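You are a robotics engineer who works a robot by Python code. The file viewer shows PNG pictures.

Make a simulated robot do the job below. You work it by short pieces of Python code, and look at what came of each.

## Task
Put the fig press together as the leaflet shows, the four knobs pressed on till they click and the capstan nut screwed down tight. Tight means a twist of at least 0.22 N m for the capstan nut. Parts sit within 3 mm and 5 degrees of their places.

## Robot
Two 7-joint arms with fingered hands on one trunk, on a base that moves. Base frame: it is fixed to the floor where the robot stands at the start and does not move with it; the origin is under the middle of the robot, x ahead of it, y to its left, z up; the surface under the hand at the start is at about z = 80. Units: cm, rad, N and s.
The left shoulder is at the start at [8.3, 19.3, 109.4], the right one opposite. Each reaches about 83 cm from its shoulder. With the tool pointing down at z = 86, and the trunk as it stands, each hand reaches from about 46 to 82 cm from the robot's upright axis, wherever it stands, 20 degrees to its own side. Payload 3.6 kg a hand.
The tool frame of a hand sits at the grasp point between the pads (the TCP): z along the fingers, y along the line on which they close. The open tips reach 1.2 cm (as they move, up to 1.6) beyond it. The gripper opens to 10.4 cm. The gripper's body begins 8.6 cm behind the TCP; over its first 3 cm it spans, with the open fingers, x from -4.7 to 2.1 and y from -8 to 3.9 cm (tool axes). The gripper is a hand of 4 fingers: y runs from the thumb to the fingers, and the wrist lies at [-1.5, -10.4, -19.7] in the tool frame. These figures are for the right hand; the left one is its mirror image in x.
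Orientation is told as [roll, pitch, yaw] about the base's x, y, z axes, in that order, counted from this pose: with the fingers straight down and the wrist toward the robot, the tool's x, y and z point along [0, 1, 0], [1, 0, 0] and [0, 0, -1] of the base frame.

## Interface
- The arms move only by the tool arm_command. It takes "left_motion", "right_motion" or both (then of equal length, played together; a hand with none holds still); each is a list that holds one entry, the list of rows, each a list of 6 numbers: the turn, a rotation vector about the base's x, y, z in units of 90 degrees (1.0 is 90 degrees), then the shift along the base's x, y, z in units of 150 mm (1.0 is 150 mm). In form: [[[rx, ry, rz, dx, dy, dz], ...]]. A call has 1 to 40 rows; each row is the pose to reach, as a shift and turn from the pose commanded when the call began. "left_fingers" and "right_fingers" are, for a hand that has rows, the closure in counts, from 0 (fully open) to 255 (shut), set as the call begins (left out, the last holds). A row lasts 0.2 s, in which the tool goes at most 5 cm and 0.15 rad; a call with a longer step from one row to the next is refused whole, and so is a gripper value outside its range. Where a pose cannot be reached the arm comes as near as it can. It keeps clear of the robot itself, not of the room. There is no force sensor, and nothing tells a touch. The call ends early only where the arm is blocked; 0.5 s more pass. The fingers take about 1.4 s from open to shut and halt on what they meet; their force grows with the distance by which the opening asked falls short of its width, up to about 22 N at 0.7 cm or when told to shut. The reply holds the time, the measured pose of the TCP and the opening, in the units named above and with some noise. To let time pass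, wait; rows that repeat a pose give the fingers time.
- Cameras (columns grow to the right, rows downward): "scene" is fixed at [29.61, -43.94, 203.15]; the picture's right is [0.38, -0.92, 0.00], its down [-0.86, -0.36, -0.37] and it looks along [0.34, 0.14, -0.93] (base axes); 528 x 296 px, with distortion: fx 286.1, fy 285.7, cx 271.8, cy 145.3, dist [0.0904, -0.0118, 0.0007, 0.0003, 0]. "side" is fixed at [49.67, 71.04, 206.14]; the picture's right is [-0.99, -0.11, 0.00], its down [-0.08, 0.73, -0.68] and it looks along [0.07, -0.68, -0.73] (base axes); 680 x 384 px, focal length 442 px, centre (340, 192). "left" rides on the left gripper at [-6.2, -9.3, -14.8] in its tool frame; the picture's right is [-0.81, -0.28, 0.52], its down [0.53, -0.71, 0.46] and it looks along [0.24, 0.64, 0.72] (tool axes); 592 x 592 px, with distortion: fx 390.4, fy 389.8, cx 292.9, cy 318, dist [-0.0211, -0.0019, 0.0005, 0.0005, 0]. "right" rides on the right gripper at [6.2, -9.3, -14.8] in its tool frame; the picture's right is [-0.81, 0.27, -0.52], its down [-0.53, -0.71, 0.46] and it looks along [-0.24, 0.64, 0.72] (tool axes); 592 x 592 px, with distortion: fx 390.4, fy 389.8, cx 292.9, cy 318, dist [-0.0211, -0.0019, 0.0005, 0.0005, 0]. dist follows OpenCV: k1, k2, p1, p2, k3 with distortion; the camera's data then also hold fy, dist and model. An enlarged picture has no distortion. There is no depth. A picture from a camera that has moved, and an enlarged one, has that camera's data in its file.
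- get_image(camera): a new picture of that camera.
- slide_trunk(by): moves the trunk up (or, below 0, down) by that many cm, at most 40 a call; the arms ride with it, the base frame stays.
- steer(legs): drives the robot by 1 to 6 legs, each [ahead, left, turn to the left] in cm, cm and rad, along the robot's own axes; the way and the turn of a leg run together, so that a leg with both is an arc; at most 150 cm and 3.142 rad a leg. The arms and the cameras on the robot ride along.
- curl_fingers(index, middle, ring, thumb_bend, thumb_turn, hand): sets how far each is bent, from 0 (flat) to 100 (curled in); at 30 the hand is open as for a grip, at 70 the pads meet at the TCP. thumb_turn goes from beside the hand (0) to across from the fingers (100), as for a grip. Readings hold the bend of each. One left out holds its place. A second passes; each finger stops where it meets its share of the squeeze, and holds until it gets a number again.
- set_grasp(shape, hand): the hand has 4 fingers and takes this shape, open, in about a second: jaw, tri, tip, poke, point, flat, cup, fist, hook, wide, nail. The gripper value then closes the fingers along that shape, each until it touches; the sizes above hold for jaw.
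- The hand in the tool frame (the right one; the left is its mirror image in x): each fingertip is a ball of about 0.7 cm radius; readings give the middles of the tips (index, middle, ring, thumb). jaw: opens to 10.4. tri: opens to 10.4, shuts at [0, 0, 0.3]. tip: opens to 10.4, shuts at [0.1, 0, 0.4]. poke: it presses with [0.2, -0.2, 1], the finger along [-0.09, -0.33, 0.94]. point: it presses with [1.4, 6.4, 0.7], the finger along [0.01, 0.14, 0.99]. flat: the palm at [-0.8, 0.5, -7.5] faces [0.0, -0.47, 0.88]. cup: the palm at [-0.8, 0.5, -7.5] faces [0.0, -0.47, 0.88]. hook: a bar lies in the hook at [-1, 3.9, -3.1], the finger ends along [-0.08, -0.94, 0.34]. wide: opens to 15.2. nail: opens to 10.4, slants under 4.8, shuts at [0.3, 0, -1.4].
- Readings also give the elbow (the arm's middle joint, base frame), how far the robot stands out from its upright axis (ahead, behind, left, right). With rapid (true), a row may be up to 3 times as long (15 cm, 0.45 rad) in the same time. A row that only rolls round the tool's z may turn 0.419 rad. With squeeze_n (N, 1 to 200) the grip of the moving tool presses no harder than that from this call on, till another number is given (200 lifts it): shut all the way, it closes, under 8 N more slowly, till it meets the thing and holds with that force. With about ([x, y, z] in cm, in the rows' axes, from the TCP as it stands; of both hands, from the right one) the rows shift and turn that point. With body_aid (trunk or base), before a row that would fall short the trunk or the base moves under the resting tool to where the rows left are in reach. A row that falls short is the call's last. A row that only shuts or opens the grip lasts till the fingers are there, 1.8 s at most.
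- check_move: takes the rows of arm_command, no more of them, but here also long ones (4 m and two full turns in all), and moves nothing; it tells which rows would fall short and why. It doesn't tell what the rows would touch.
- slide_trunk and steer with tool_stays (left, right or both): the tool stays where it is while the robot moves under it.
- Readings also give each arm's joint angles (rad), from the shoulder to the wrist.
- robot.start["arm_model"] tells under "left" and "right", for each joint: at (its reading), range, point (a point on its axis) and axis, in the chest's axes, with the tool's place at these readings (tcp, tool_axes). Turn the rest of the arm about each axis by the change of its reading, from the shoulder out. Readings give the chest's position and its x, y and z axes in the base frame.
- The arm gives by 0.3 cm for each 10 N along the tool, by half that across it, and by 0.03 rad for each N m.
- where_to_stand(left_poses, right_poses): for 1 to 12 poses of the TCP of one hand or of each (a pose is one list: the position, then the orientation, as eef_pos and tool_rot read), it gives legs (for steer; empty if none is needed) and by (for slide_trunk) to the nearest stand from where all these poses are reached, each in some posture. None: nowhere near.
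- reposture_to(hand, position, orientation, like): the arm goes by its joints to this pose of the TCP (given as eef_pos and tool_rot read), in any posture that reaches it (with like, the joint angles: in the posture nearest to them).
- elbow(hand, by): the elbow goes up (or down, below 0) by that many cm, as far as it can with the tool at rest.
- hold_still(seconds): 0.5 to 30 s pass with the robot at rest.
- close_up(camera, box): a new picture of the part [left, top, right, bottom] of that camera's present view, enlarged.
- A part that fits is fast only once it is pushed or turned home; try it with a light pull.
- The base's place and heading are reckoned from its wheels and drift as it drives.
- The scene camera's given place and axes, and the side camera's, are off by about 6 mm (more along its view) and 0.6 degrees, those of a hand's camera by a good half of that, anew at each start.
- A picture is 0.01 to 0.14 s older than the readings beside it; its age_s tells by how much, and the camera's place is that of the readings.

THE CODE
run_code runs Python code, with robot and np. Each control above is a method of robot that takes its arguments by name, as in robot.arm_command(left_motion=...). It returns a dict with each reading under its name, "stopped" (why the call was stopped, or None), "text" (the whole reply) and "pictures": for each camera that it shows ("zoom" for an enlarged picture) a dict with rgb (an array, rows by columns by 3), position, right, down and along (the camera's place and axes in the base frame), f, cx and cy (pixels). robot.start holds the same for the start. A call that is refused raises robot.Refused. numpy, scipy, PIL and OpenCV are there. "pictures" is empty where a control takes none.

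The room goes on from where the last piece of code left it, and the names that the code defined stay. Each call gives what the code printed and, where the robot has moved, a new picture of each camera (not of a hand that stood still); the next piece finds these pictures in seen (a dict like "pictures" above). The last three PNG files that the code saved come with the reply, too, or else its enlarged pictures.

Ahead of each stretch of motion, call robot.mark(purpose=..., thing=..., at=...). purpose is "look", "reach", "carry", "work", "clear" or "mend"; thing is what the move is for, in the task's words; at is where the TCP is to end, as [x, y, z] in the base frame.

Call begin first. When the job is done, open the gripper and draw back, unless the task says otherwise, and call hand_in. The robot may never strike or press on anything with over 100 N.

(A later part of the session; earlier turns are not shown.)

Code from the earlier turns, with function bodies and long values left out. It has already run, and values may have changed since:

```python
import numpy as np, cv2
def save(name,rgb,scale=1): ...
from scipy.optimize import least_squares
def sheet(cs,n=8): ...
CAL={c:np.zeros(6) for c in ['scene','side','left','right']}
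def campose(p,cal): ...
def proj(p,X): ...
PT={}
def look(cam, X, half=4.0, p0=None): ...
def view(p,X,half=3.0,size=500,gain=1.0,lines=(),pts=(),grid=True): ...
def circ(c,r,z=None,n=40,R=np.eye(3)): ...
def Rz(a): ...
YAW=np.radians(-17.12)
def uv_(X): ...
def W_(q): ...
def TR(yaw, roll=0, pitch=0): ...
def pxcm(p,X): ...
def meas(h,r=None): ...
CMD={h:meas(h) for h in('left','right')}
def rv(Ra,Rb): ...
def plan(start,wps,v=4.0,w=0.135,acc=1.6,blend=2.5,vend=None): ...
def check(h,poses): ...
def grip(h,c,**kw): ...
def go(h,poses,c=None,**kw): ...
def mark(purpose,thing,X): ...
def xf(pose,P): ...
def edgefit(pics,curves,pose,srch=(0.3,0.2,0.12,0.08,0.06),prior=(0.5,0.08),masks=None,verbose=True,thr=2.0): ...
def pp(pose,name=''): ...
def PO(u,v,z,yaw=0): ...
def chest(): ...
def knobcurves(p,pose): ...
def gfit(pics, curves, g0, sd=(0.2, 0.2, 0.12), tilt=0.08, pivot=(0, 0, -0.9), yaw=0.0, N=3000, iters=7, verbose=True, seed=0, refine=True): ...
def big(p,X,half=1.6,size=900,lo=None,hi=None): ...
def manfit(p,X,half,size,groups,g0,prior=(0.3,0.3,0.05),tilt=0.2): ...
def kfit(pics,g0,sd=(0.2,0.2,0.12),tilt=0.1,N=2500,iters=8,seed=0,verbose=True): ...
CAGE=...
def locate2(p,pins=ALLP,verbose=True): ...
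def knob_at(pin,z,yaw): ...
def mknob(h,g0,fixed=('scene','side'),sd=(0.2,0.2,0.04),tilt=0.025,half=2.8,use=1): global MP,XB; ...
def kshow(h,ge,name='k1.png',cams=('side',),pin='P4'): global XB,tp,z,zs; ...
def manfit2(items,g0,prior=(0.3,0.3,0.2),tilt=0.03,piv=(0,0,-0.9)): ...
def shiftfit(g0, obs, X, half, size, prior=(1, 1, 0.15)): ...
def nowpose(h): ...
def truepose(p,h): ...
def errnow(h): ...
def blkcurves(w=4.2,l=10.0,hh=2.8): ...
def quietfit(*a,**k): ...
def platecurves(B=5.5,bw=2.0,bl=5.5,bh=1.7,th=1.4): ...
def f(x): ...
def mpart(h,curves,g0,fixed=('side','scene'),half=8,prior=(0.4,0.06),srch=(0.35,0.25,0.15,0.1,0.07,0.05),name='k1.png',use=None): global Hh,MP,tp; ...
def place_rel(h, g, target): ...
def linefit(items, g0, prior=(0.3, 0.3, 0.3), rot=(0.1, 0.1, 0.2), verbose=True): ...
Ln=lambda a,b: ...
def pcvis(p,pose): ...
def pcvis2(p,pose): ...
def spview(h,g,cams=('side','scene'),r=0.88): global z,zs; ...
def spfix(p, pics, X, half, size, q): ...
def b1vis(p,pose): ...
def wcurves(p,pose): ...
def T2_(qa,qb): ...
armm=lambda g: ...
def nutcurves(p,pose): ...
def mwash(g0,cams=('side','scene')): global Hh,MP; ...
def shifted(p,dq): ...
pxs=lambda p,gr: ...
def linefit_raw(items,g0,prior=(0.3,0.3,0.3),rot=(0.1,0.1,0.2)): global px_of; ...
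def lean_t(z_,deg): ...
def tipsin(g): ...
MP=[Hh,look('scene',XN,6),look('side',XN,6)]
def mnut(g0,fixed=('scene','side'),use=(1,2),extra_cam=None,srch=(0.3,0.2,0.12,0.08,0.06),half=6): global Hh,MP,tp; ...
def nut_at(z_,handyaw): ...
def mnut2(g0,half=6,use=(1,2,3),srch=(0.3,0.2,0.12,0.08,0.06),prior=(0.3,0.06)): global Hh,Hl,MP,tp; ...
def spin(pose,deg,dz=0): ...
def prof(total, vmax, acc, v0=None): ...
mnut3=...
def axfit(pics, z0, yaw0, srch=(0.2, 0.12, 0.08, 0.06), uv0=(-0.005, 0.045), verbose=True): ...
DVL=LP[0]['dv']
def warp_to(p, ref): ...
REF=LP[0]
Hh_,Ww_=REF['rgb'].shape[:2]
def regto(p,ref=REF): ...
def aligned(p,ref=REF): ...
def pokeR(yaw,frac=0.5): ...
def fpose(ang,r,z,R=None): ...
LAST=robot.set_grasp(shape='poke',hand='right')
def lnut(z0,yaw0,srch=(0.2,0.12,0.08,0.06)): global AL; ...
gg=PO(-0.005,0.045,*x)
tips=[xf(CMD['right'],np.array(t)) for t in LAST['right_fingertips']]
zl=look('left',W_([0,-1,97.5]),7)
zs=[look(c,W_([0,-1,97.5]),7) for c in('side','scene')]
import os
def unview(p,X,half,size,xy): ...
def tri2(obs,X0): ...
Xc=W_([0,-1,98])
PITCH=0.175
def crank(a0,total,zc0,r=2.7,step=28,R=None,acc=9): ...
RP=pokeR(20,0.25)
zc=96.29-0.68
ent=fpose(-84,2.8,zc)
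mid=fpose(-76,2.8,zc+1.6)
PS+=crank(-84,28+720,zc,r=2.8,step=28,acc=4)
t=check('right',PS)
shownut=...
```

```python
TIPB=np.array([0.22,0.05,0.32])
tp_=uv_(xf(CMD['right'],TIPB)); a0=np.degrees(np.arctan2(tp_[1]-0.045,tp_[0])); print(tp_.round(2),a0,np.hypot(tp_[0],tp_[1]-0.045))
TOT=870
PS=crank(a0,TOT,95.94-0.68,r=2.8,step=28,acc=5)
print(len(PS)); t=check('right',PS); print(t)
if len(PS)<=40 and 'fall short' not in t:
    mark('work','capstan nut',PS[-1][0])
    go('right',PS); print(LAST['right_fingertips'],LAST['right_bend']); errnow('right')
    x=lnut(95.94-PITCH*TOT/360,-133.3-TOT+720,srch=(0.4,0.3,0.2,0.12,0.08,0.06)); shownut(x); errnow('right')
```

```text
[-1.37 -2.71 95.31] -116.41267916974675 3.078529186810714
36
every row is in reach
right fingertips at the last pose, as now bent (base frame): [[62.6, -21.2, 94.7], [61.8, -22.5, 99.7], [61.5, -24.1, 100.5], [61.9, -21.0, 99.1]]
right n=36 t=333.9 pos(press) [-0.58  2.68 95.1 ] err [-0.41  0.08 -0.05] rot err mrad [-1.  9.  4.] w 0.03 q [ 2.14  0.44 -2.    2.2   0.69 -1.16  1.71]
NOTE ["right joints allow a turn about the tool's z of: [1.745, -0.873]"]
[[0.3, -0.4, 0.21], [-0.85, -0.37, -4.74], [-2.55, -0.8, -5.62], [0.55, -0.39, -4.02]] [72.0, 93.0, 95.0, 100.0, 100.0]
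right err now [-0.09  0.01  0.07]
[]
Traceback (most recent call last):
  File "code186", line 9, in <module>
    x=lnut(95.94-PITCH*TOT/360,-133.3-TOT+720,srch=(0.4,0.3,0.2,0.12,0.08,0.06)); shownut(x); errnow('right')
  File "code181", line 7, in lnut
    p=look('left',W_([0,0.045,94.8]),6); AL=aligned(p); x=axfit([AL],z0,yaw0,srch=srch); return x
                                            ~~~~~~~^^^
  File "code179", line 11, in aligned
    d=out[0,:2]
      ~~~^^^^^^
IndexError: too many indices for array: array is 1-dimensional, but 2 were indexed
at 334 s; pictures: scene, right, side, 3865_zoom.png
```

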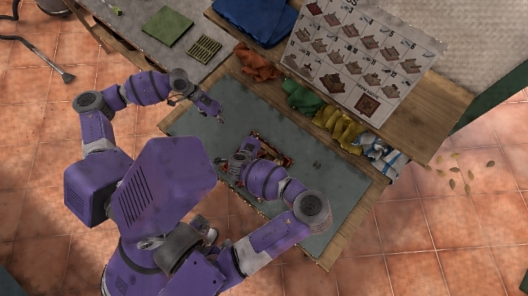

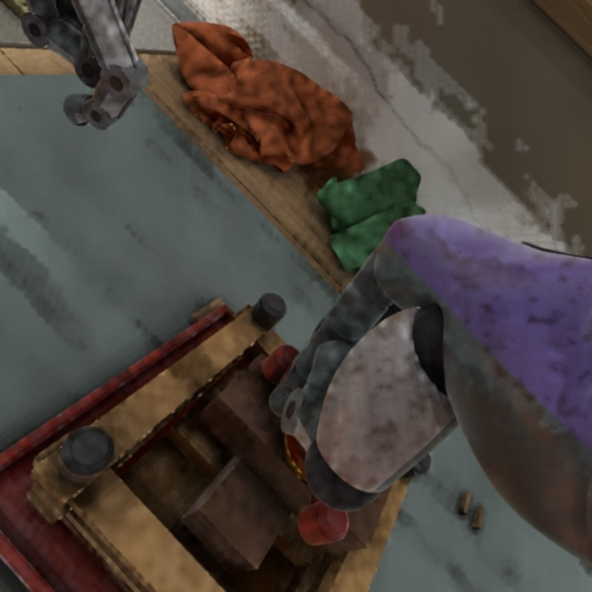

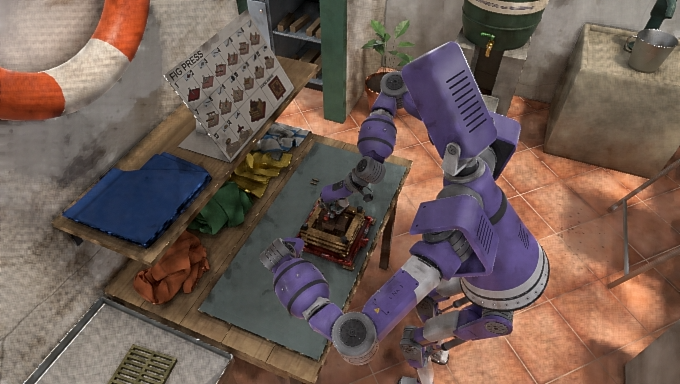

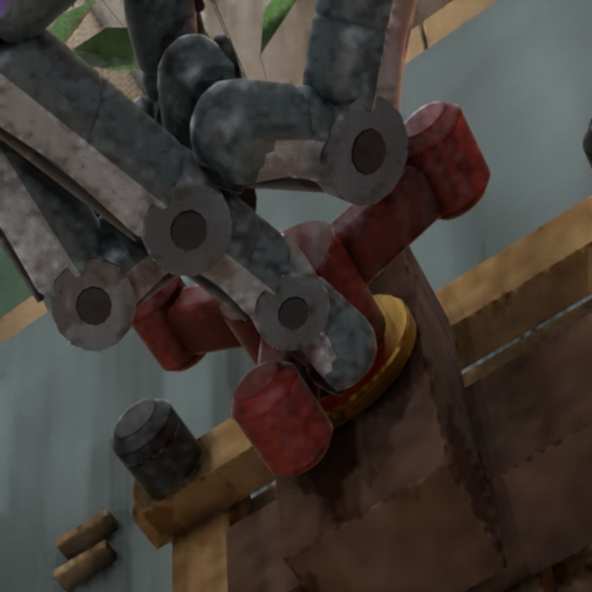

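```python
g=mnut3(PO(0,0.045,95.55,-283.3),srch=(0.4,0.3,0.2,0.12,0.08,0.06))
for i in range(3): errnow('right')
```

```text
inliers ['left 56/171', 'scene 69/176', 'side 71/174'] sd [0.004 0.007 0.005] [0.09 0.09 0.1 ]
 pos [ 0.005 -0.002 95.472] yaw 79.26 up-axis lean deg (u,v) [ 1.98 -0.91]
bottom [-0.07  0.03 93.27] in cmd hand [-2.5  -0.69 -0.44]
right err now [-0.09  0.01  0.07]
right err now [-0.09  0.01  0.07]
right err now [-0.09  0.01  0.07]
at 334 s; pictures: k1.png
```

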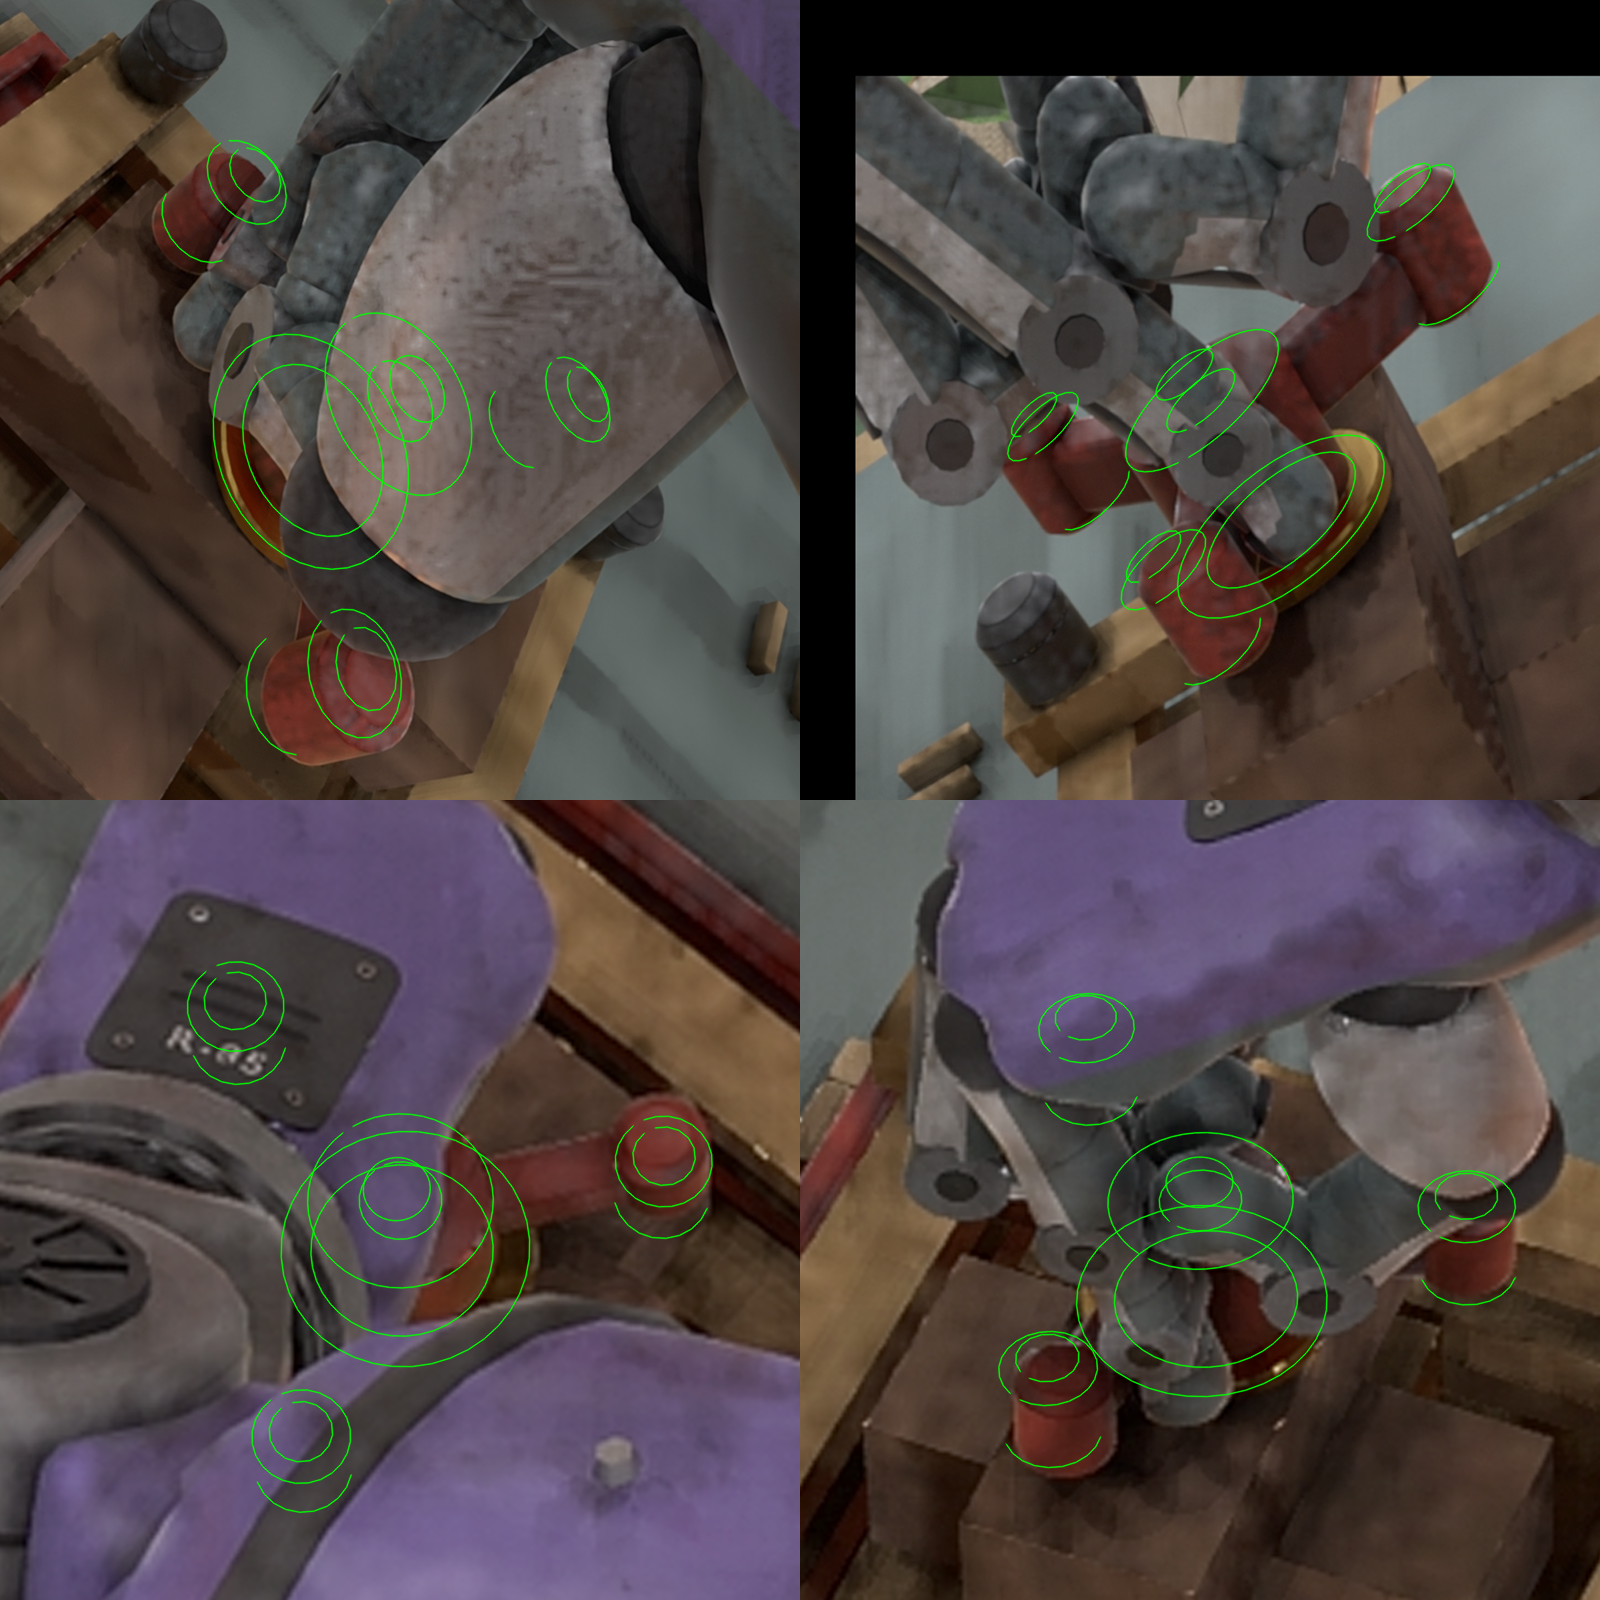

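```python
g=edgefit(MP[1:],nutcurves,PO(0,0.045,95.52,83.5),srch=(0.2,0.12,0.08,0.06),prior=(0.3,0.01)); pp(g)
def aligned(p,ref=REF,S=14):
    b,_=regto(p,ref)
    a=cv2.GaussianBlur(cv2.cvtColor(ref['rgb'],cv2.COLOR_RGB2GRAY).astype(np.float32),(0,0),1.2); bg=cv2.GaussianBlur(cv2.cvtColor(b,cv2.COLOR_RGB2GRAY).astype(np.float32),(0,0),1.2)
    out=[]
    for (u,v,r) in[(155,425,36),(90,545,30),(545,235,28),(430,35,18),(500,540,30)]:
        t=a[v-r:v+r,u-r:u+r]; s=bg[v-r-S:v+r+S,u-r-S:u+r+S]
        c=cv2.matchTemplate(s,t,cv2.TM_CCOEFF_NORMED); j,i=np.unravel_index(c.argmax(),c.shape)
        if 0<i<2*S and 0<j<2*S:
            out.append((i-S+0.5*(c[j,i-1]-c[j,i+1])/(c[j,i-1]-2*c[j,i]+c[j,i+1]),j-S+0.5*(c[j-1,i]-c[j+1,i])/(c[j-1,i]-2*c[j,i]+c[j+1,i]),c.max()))
        else: out.append((np.nan,np.nan,0))
    out=np.array(out); print('knob, rails, slat, table, block',out.round(2).tolist())
    d=np.nan_to_num(out[0,:2])
    q={k:v for k,v in ref.items() if k in('position','right','down','along','f','cx','cy','cam','dv','fy','dist')}
    q['rgb']=cv2.warpAffine(b,np.array([[1,0,-d[0]],[0,1,-d[1]]]),(Ww_,Hh_),flags=cv2.INTER_CUBIC); return q
x=lnut(95.52,83.5); shownut(x)
for c in('side','scene'):
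    z=look(c,W_([0,0,90]),13); save('k_%s.png'%c,view(z,W_([0,0,89]),13,900,1.3,lines=CAGE+[circ(np.r_[PT[k][:2],91.2],0.55) for k in('P1','P2','P3','P4')],grid=False))
```

```text
inliers ['left 76/184', 'scene 81/187', 'side 94/184'] sd [0.004 0.007 0.005] [0.07 0.08 0.08]
 pos [-0.008  0.014 95.49 ] yaw 83.39 up-axis lean deg (u,v) [-0.18  0.1 ]
knob, rails, slat, table, block [[-3.63, 9.62, 0.98], [-2.74, 8.23, 0.98], [-4.76, 11.21, 0.86], [-3.67, 11.07, 0.95], [-6.68, 6.6, 0.89]]
z 95.514 yaw 83.34 inl 99/188
at 334 s; pictures: k1.png, k_side.png, k_scene.png
```

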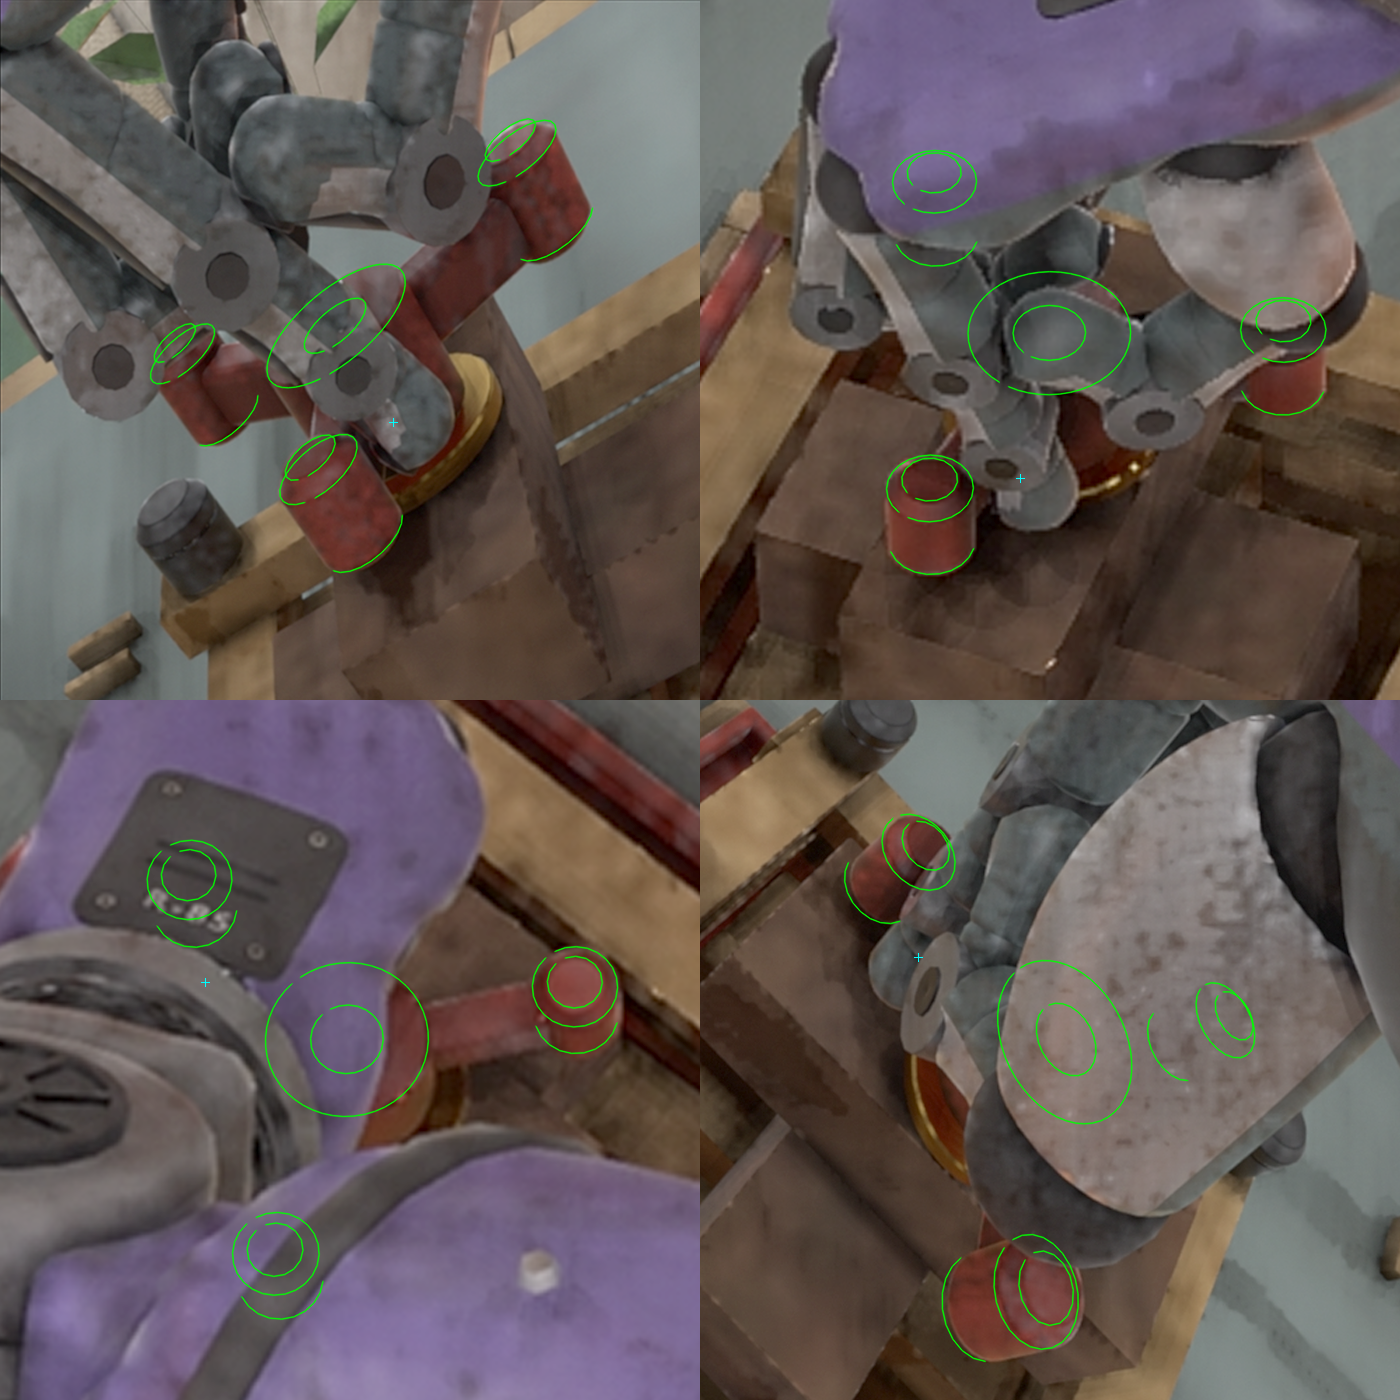

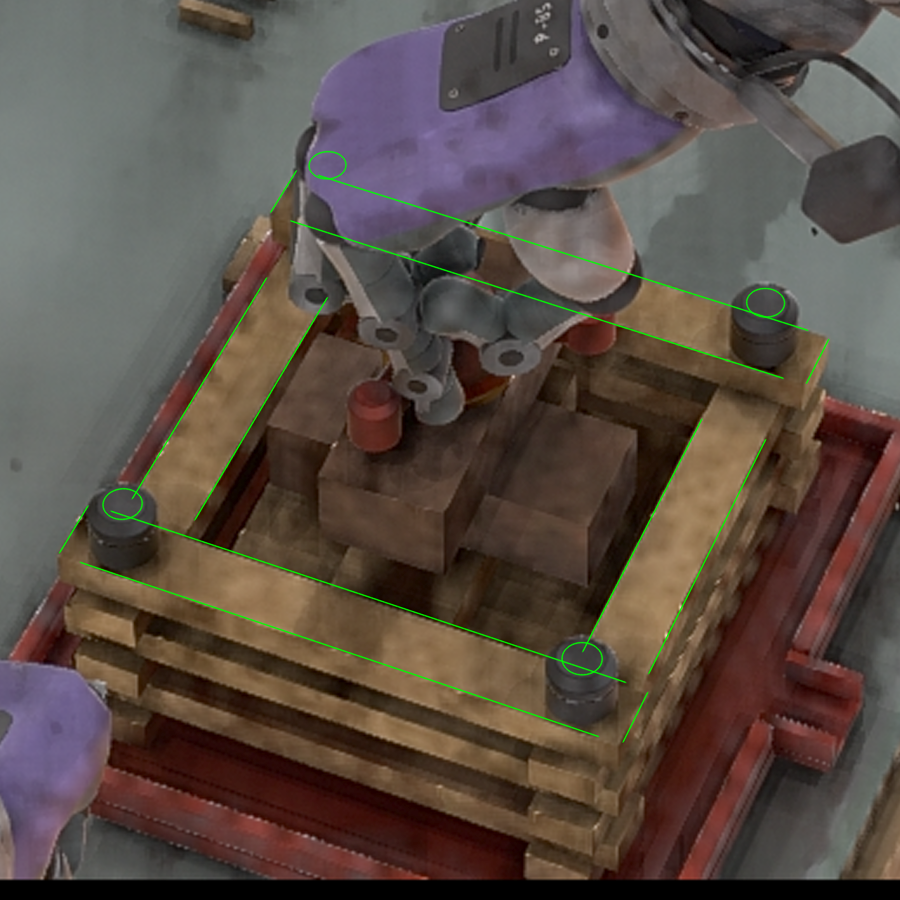

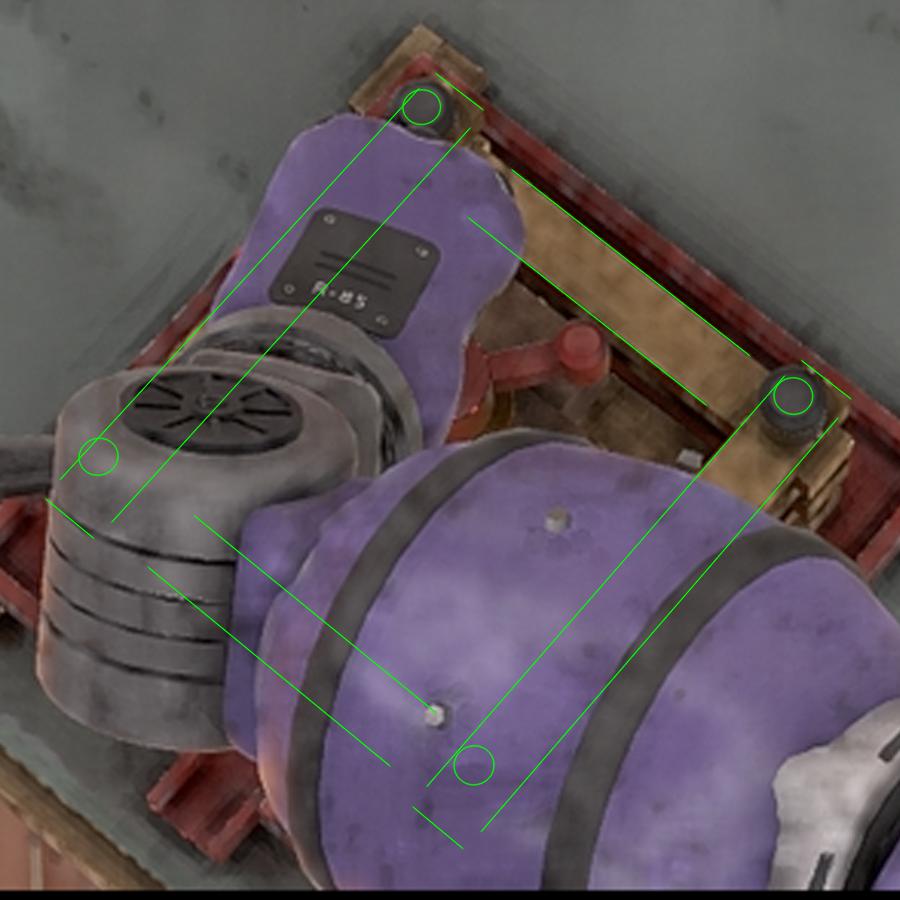

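```python
print(LAST['right_fingertips'])
NC=np.array([0.62,0.30,0.0])
def gpose(nyaw,z):
    R=TR(nyaw+79.3); return (W_([-0.005,0.04,z])-R@NC,R)
# check the hand yaw convention against the first grip
a=Rz(-YAW)@RP[:,1]; print('poke tool y azimuth',np.degrees(np.arctan2(a[1],a[0])))
NY=83.4-120
over=gpose(NY,98.0)
p0,R0_=CMD['right']
up=fpose(112,2.75,97.6)
PS=plan(CMD['right'],[(fpose(108,2.75,95.6)[0],R0_,1.2,0.4),(up[0],R0_,1.8,0.6),(over[0],over[1],3.0)])
for p,R in PS: print(uv_(xf((p,R),TIPB)).round(2))
t=check('right',PS); print(t)
if 'fall short' not in t:
    mark('reach','capstan nut',gpose(NY,94.95)[0])
    go('right',PS); print(LAST['right_fingertips'],LAST['right_bend'])
    LAST=robot.set_grasp(shape='tri',hand='right'); print(LAST['right_fingertips'],LAST['right_bend'])
    x=lnut(95.51,83.4); shownut(x); errnow('right')
```

```text
[[0.3, -0.4, 0.21], [-0.85, -0.37, -4.74], [-2.55, -0.8, -5.62], [0.55, -0.39, -4.02]]
poke tool y azimuth 19.94448159297123
[-0.8   2.67 95.63]
[-1.    2.59 97.29]
[-0.81  2.   97.62]
[-0.54  1.27 97.63]
[-0.27  0.53 97.65]
[-0.03 -0.13 97.67]
[ 0.08 -0.42 97.68]
every row is in reach
right fingertips at the last pose, as now bent (base frame): [[61.5, -24.5, 97.7], [62.0, -25.6, 102.6], [62.4, -27.2, 103.5], [61.3, -24.3, 102.0]]
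right n=7 t=336.3 pos(press) [ 0.03 -0.55 97.72] err [-0.17  0.07 -0.28] rot err mrad [1. 2. 1.] w 0.03 q [ 2.33  0.6  -2.09  2.15  1.02 -0.74  1.09]
NOTE ["right joints allow a turn about the tool's z of: [2.269, -0.349]"]
[[0.23, -0.11, 0.27], [-0.85, -0.37, -4.74], [-2.55, -0.8, -5.62], [0.59, -0.34, -4.12]] [71.0, 93.0, 95.0, 100.0, 100.0]
[[0.69, 5.46, 0.4], [-0.95, 5.72, 0.42], [-2.55, -0.8, -5.62], [-0.02, -5.56, 0.18]] [34.0, 32.0, 95.0, 34.0, 98.0]
knob, rails, slat, table, block [[-2.5, 6.09, 0.99], [-2.82, 5.98, 0.95], [-3.72, 6.13, 0.96], [-4.3, 7.36, 0.98], [nan, nan, 0.0]]
z 95.528 yaw 82.82 inl 113/208
right err now [-0.    0.08 -0.02]
at 341 s; pictures: scene, right, side, k1.png
```

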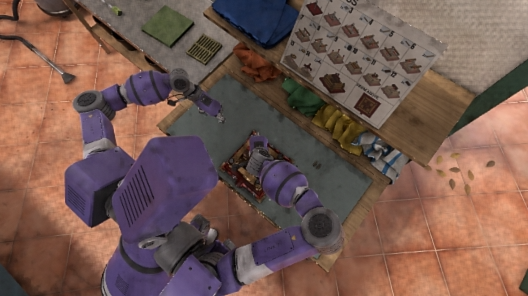

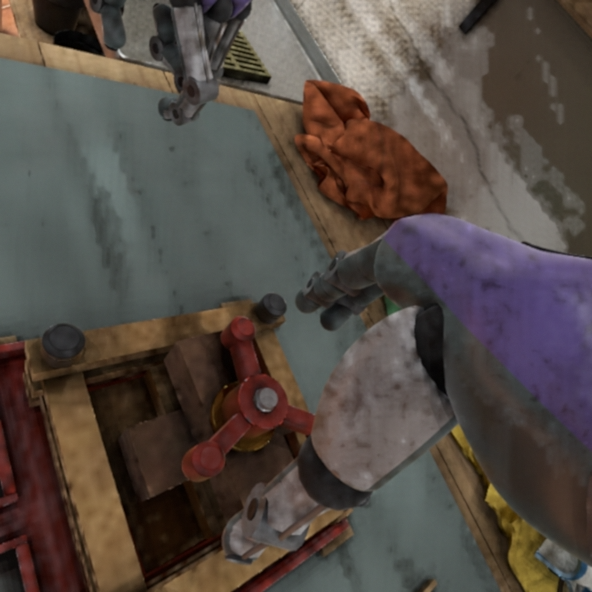

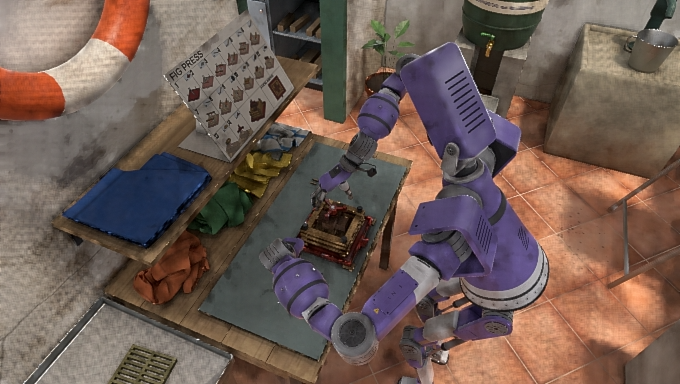

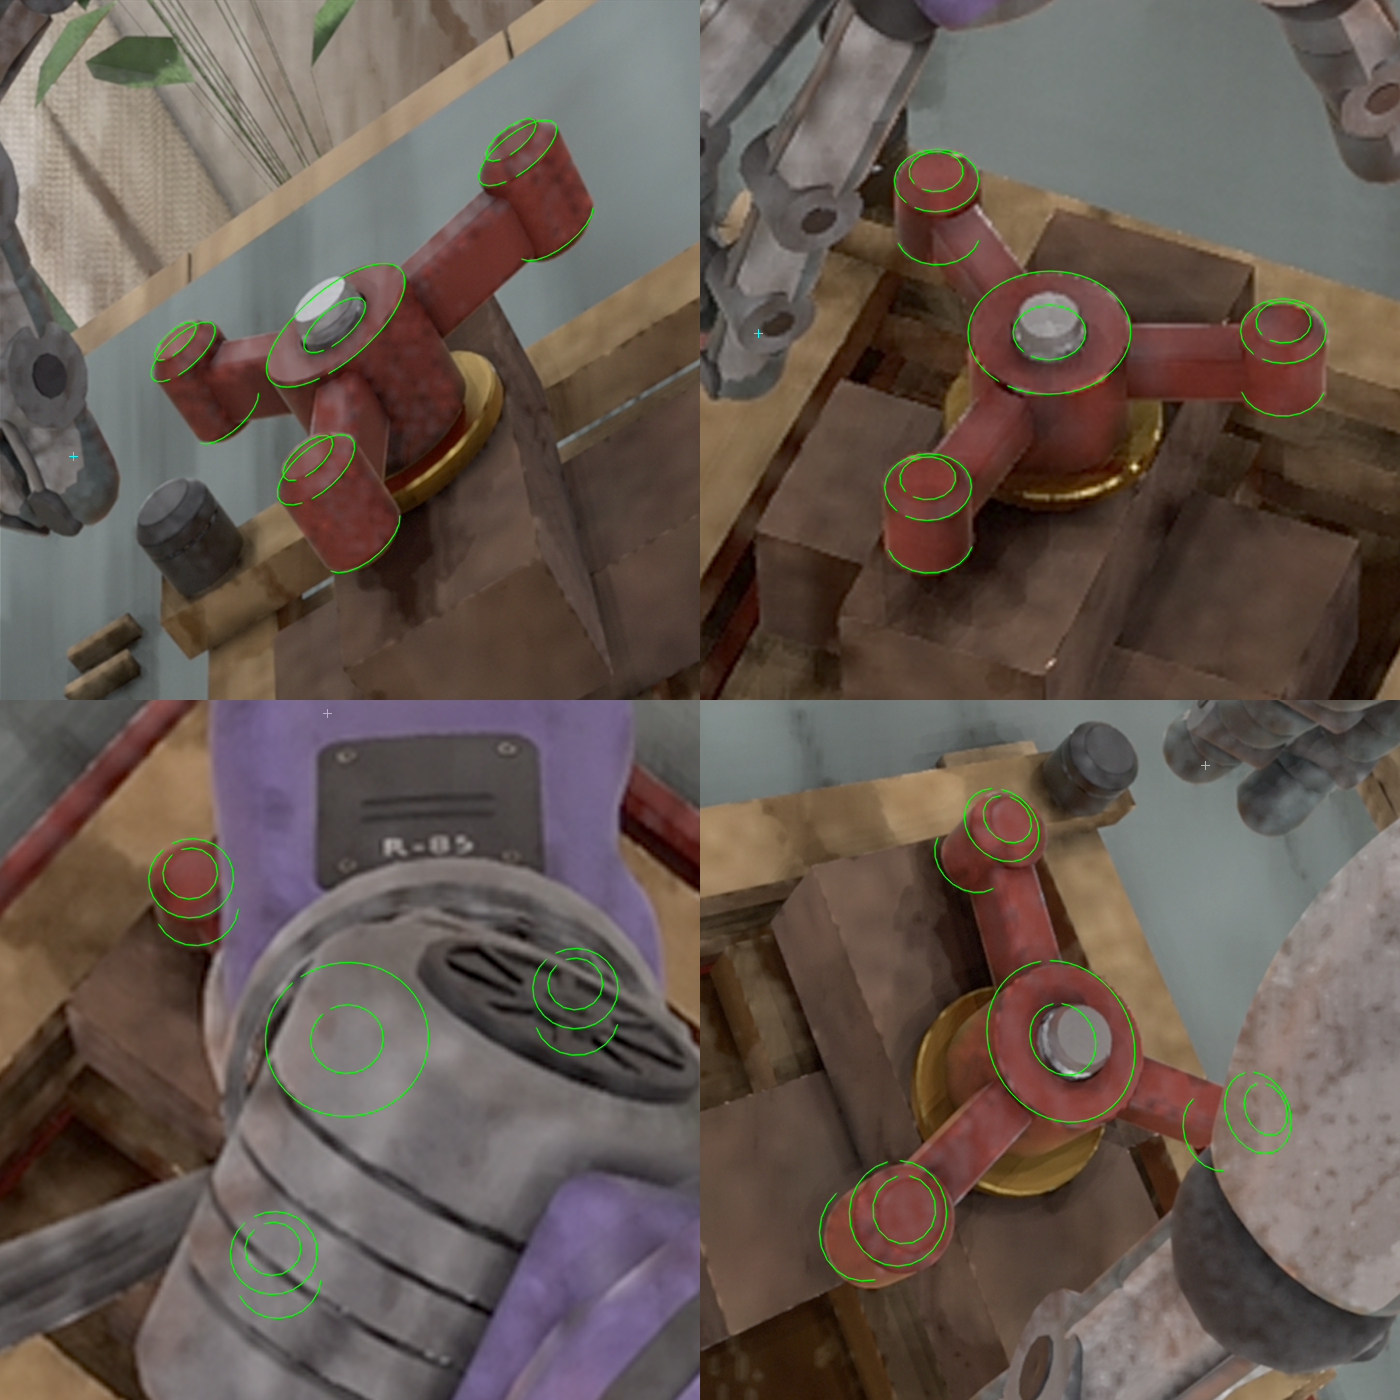

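```python
Xg=W_([0,0.045,93.4])
Z3=[look(c,Xg,2.6) for c in('left','right','side')]
Z3[0]['dv']=DVL
gN=[]
for z in Z3:
    pass
save('k1.png',sheet([view(z,Xg,2.6,900,1.8,grid=False) for z in Z3[:2]],2))
save('k2.png',view(Z3[2],Xg,2.6,900,1.8,grid=False))
```

```text
at 344 s; pictures: k1.png, k2.png
```

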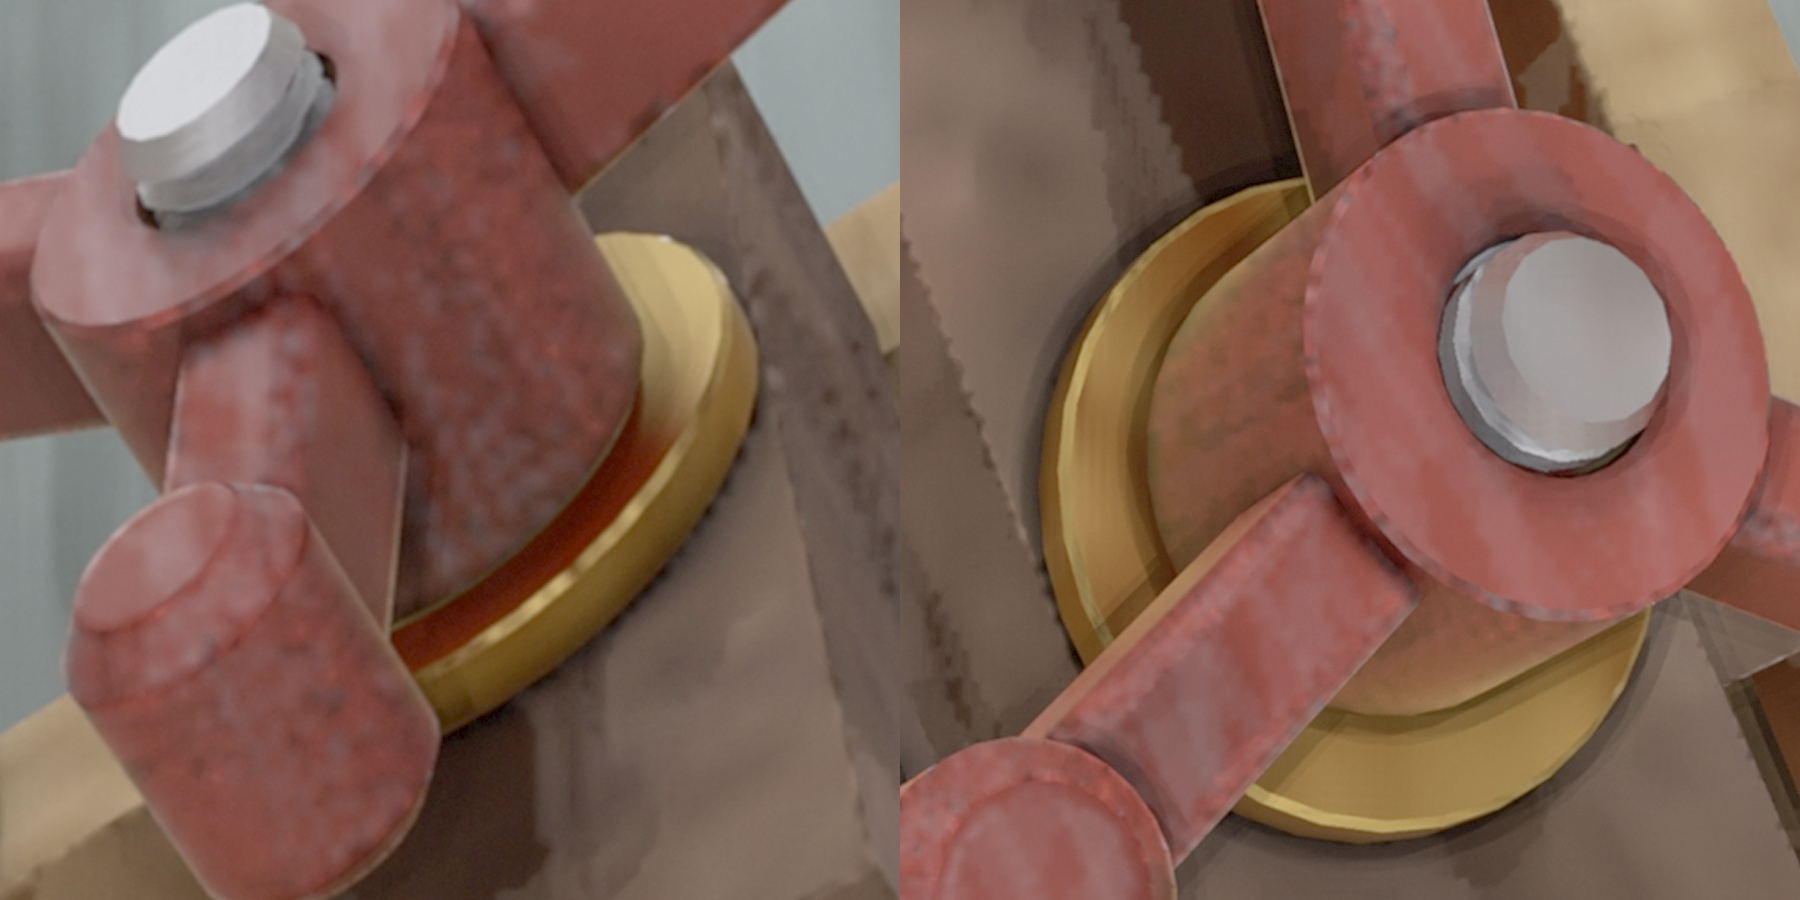

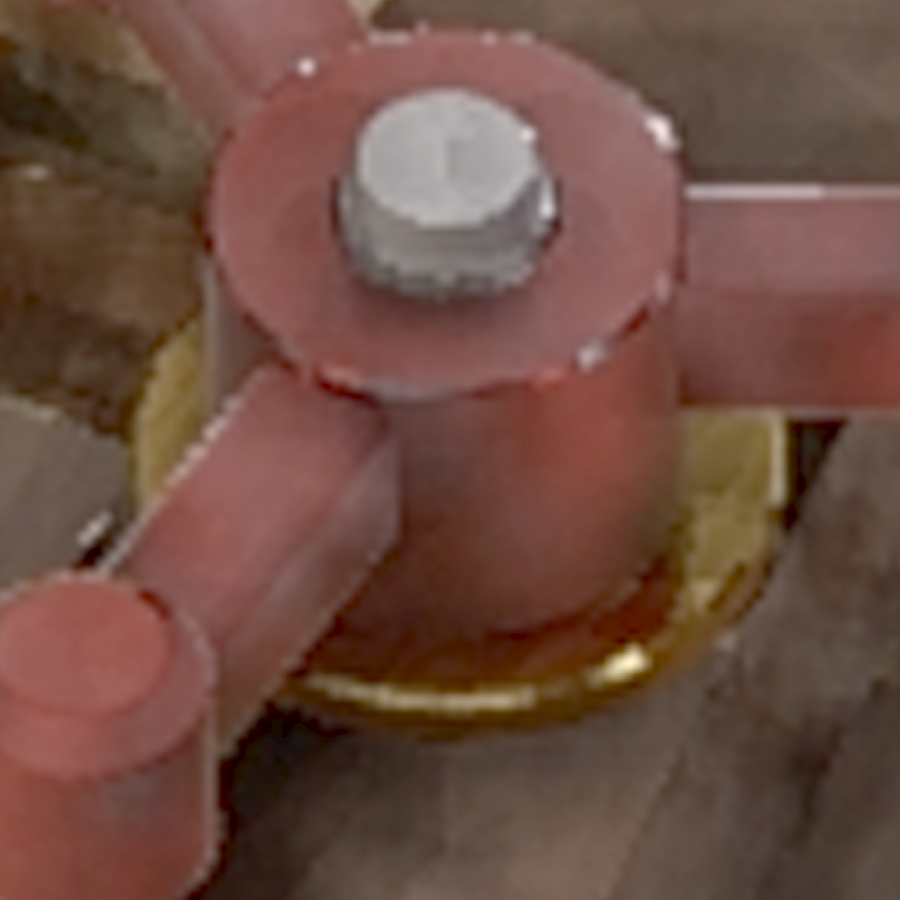

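```python
NY=82.9-120
gp=gpose(NY,95.52-0.5)
mark('reach','capstan nut',gp[0])
PS=plan(CMD['right'],[(gp[0],gp[1],0.9)],acc=0.8)
go('right',PS,c=150)
r=grip('right',255,squeeze_n=200); print(r['right_fingertips'],r['right_bend'])
def state(x0,show=True):
    global x
    p=robot.get_image(camera='right')['pictures']['right']; p['cam']='right'
    Rc=np.c_[p['right'],p['down'],p['along']]
    x=lnut(x0[0],x0[1],srch=(0.3,0.2,0.12,0.08,0.06))
    a=Rz(-YAW)@CMD['right'][1][:,1]; hy=np.degrees(np.arctan2(a[1],a[0]))
    print('hand yaw cmd %.2f  nut yaw %.2f  diff %.2f'%(hy,x[1],(hy-x[1])%120))
    if show: shownut(x)
state((95.52,NY))
```

```text
right n=4 t=345.6 pos(press) [ 0.13 -0.7  94.67] err [-0.05 -0.08 -0.35] rot err mrad [-1.  4.  1.] w 4.53 q [ 2.26  0.59 -2.11  2.13  0.91 -0.74  1.15]
NOTE ["right joints allow a turn about the tool's z of: [2.269, -0.349]"]
right n=1 t=347.3 pos(press) [ 0.17 -0.65 94.67] err [-0.02 -0.03 -0.35] rot err mrad [-1.  4.  1.] w 2.08 q [ 2.26  0.59 -2.11  2.13  0.91 -0.74  1.15]
NOTE ["right joints allow a turn about the tool's z of: [2.269, -0.349]"]
[[0.85, 2.1, 0.42], [-0.91, 1.38, 0.41], [-2.51, -0.68, -5.69], [-0.02, -1.51, 0.22]] [59.0, 64.0, 96.0, 63.0, 100.0]
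knob, rails, slat, table, block [[nan, nan, 0.0], [-2.94, 4.81, 0.94], [-3.04, 3.97, 0.93], [-3.9, 6.16, 0.98], [5.8, -13.49, 0.51]]
z 95.513 yaw -37.91 inl 112/199
hand yaw cmd 42.20  nut yaw -37.91  diff 80.11
at 347 s; pictures: scene, right, side, k1.png
```

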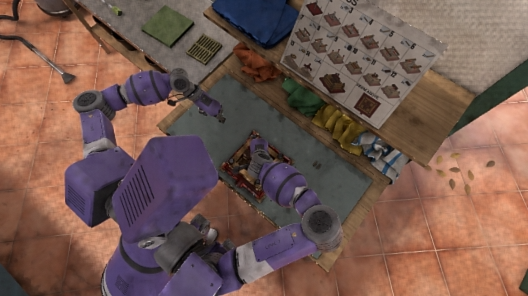

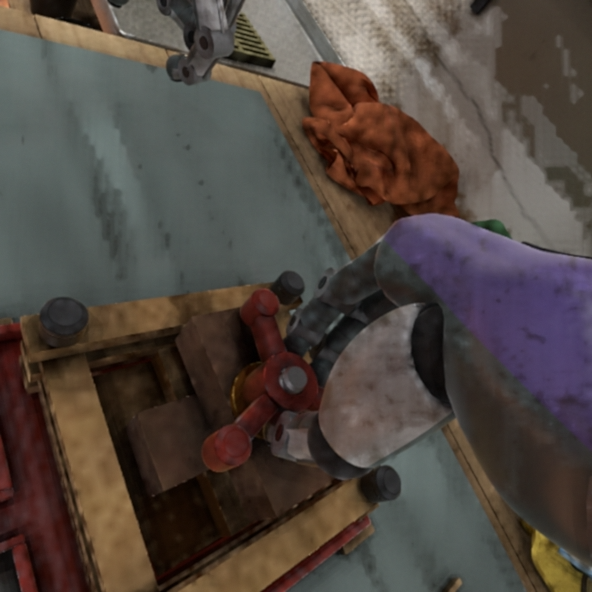

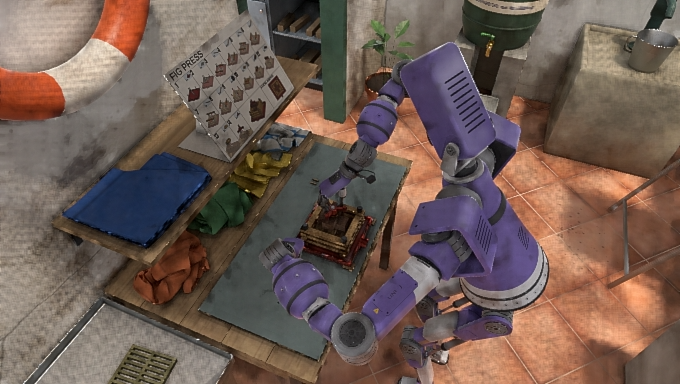

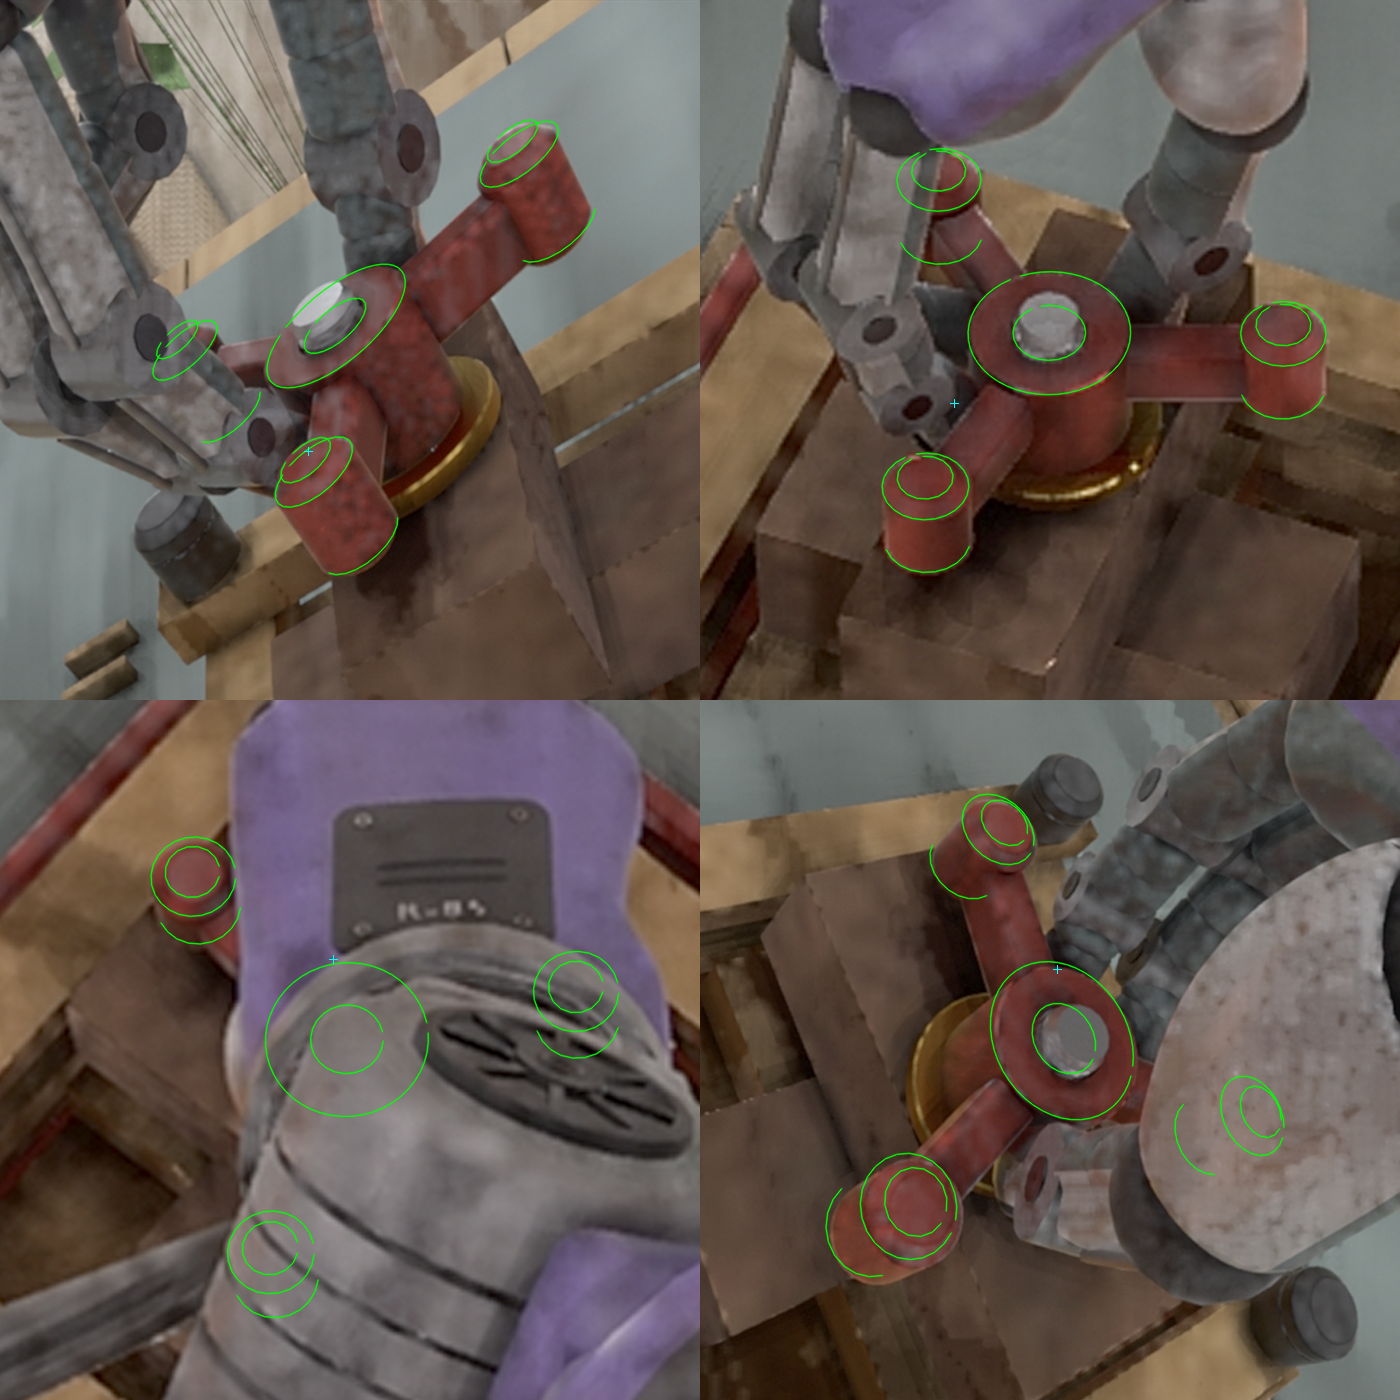

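```python
AX=W_([-0.005,0.04,0])
def twist():
    p,R=meas('right'); return rv(CMD['right'][1],R)[2]*1000
mark('work','capstan nut',spin(CMD['right'],-40)[0])
tot=0
for k in range(4):
    PS=[spin(CMD['right'],a,PITCH*a/360) for a in(-6,-12)]
    r=go('right',PS); tot+=12; print(tot,'twist mrad %.1f'%twist(),r['right_fingertips'])
    if twist()>7 or r['stopped']: break
state((95.51,-37.9-tot+2))
```

```text
right n=2 t=348.2 pos(press) [ 0.19 -0.51 94.73] err [ 0.14  0.14 -0.28] rot err mrad [ 3. -1. 10.] w 1.87 q [ 2.2   0.57 -2.04  2.17  0.82 -0.94  1.4 ]
NOTE ["right joints allow a turn about the tool's z of: [1.92, -0.524]"]
12 twist mrad 9.5 [[0.77, 1.93, 0.31], [-0.77, 1.56, 0.37], [-2.52, -0.49, -6.45], [-0.52, -1.31, 0.19]]
knob, rails, slat, table, block [[nan, nan, 0.0], [-2.36, 4.79, 0.95], [-2.38, 3.93, 0.94], [-3.74, 6.23, 0.99], [nan, nan, 0.0]]
z 95.504 yaw -38.93 inl 101/203
hand yaw cmd 30.20  nut yaw -38.93  diff 69.13
at 348 s; pictures: scene, right, side, k1.png
```

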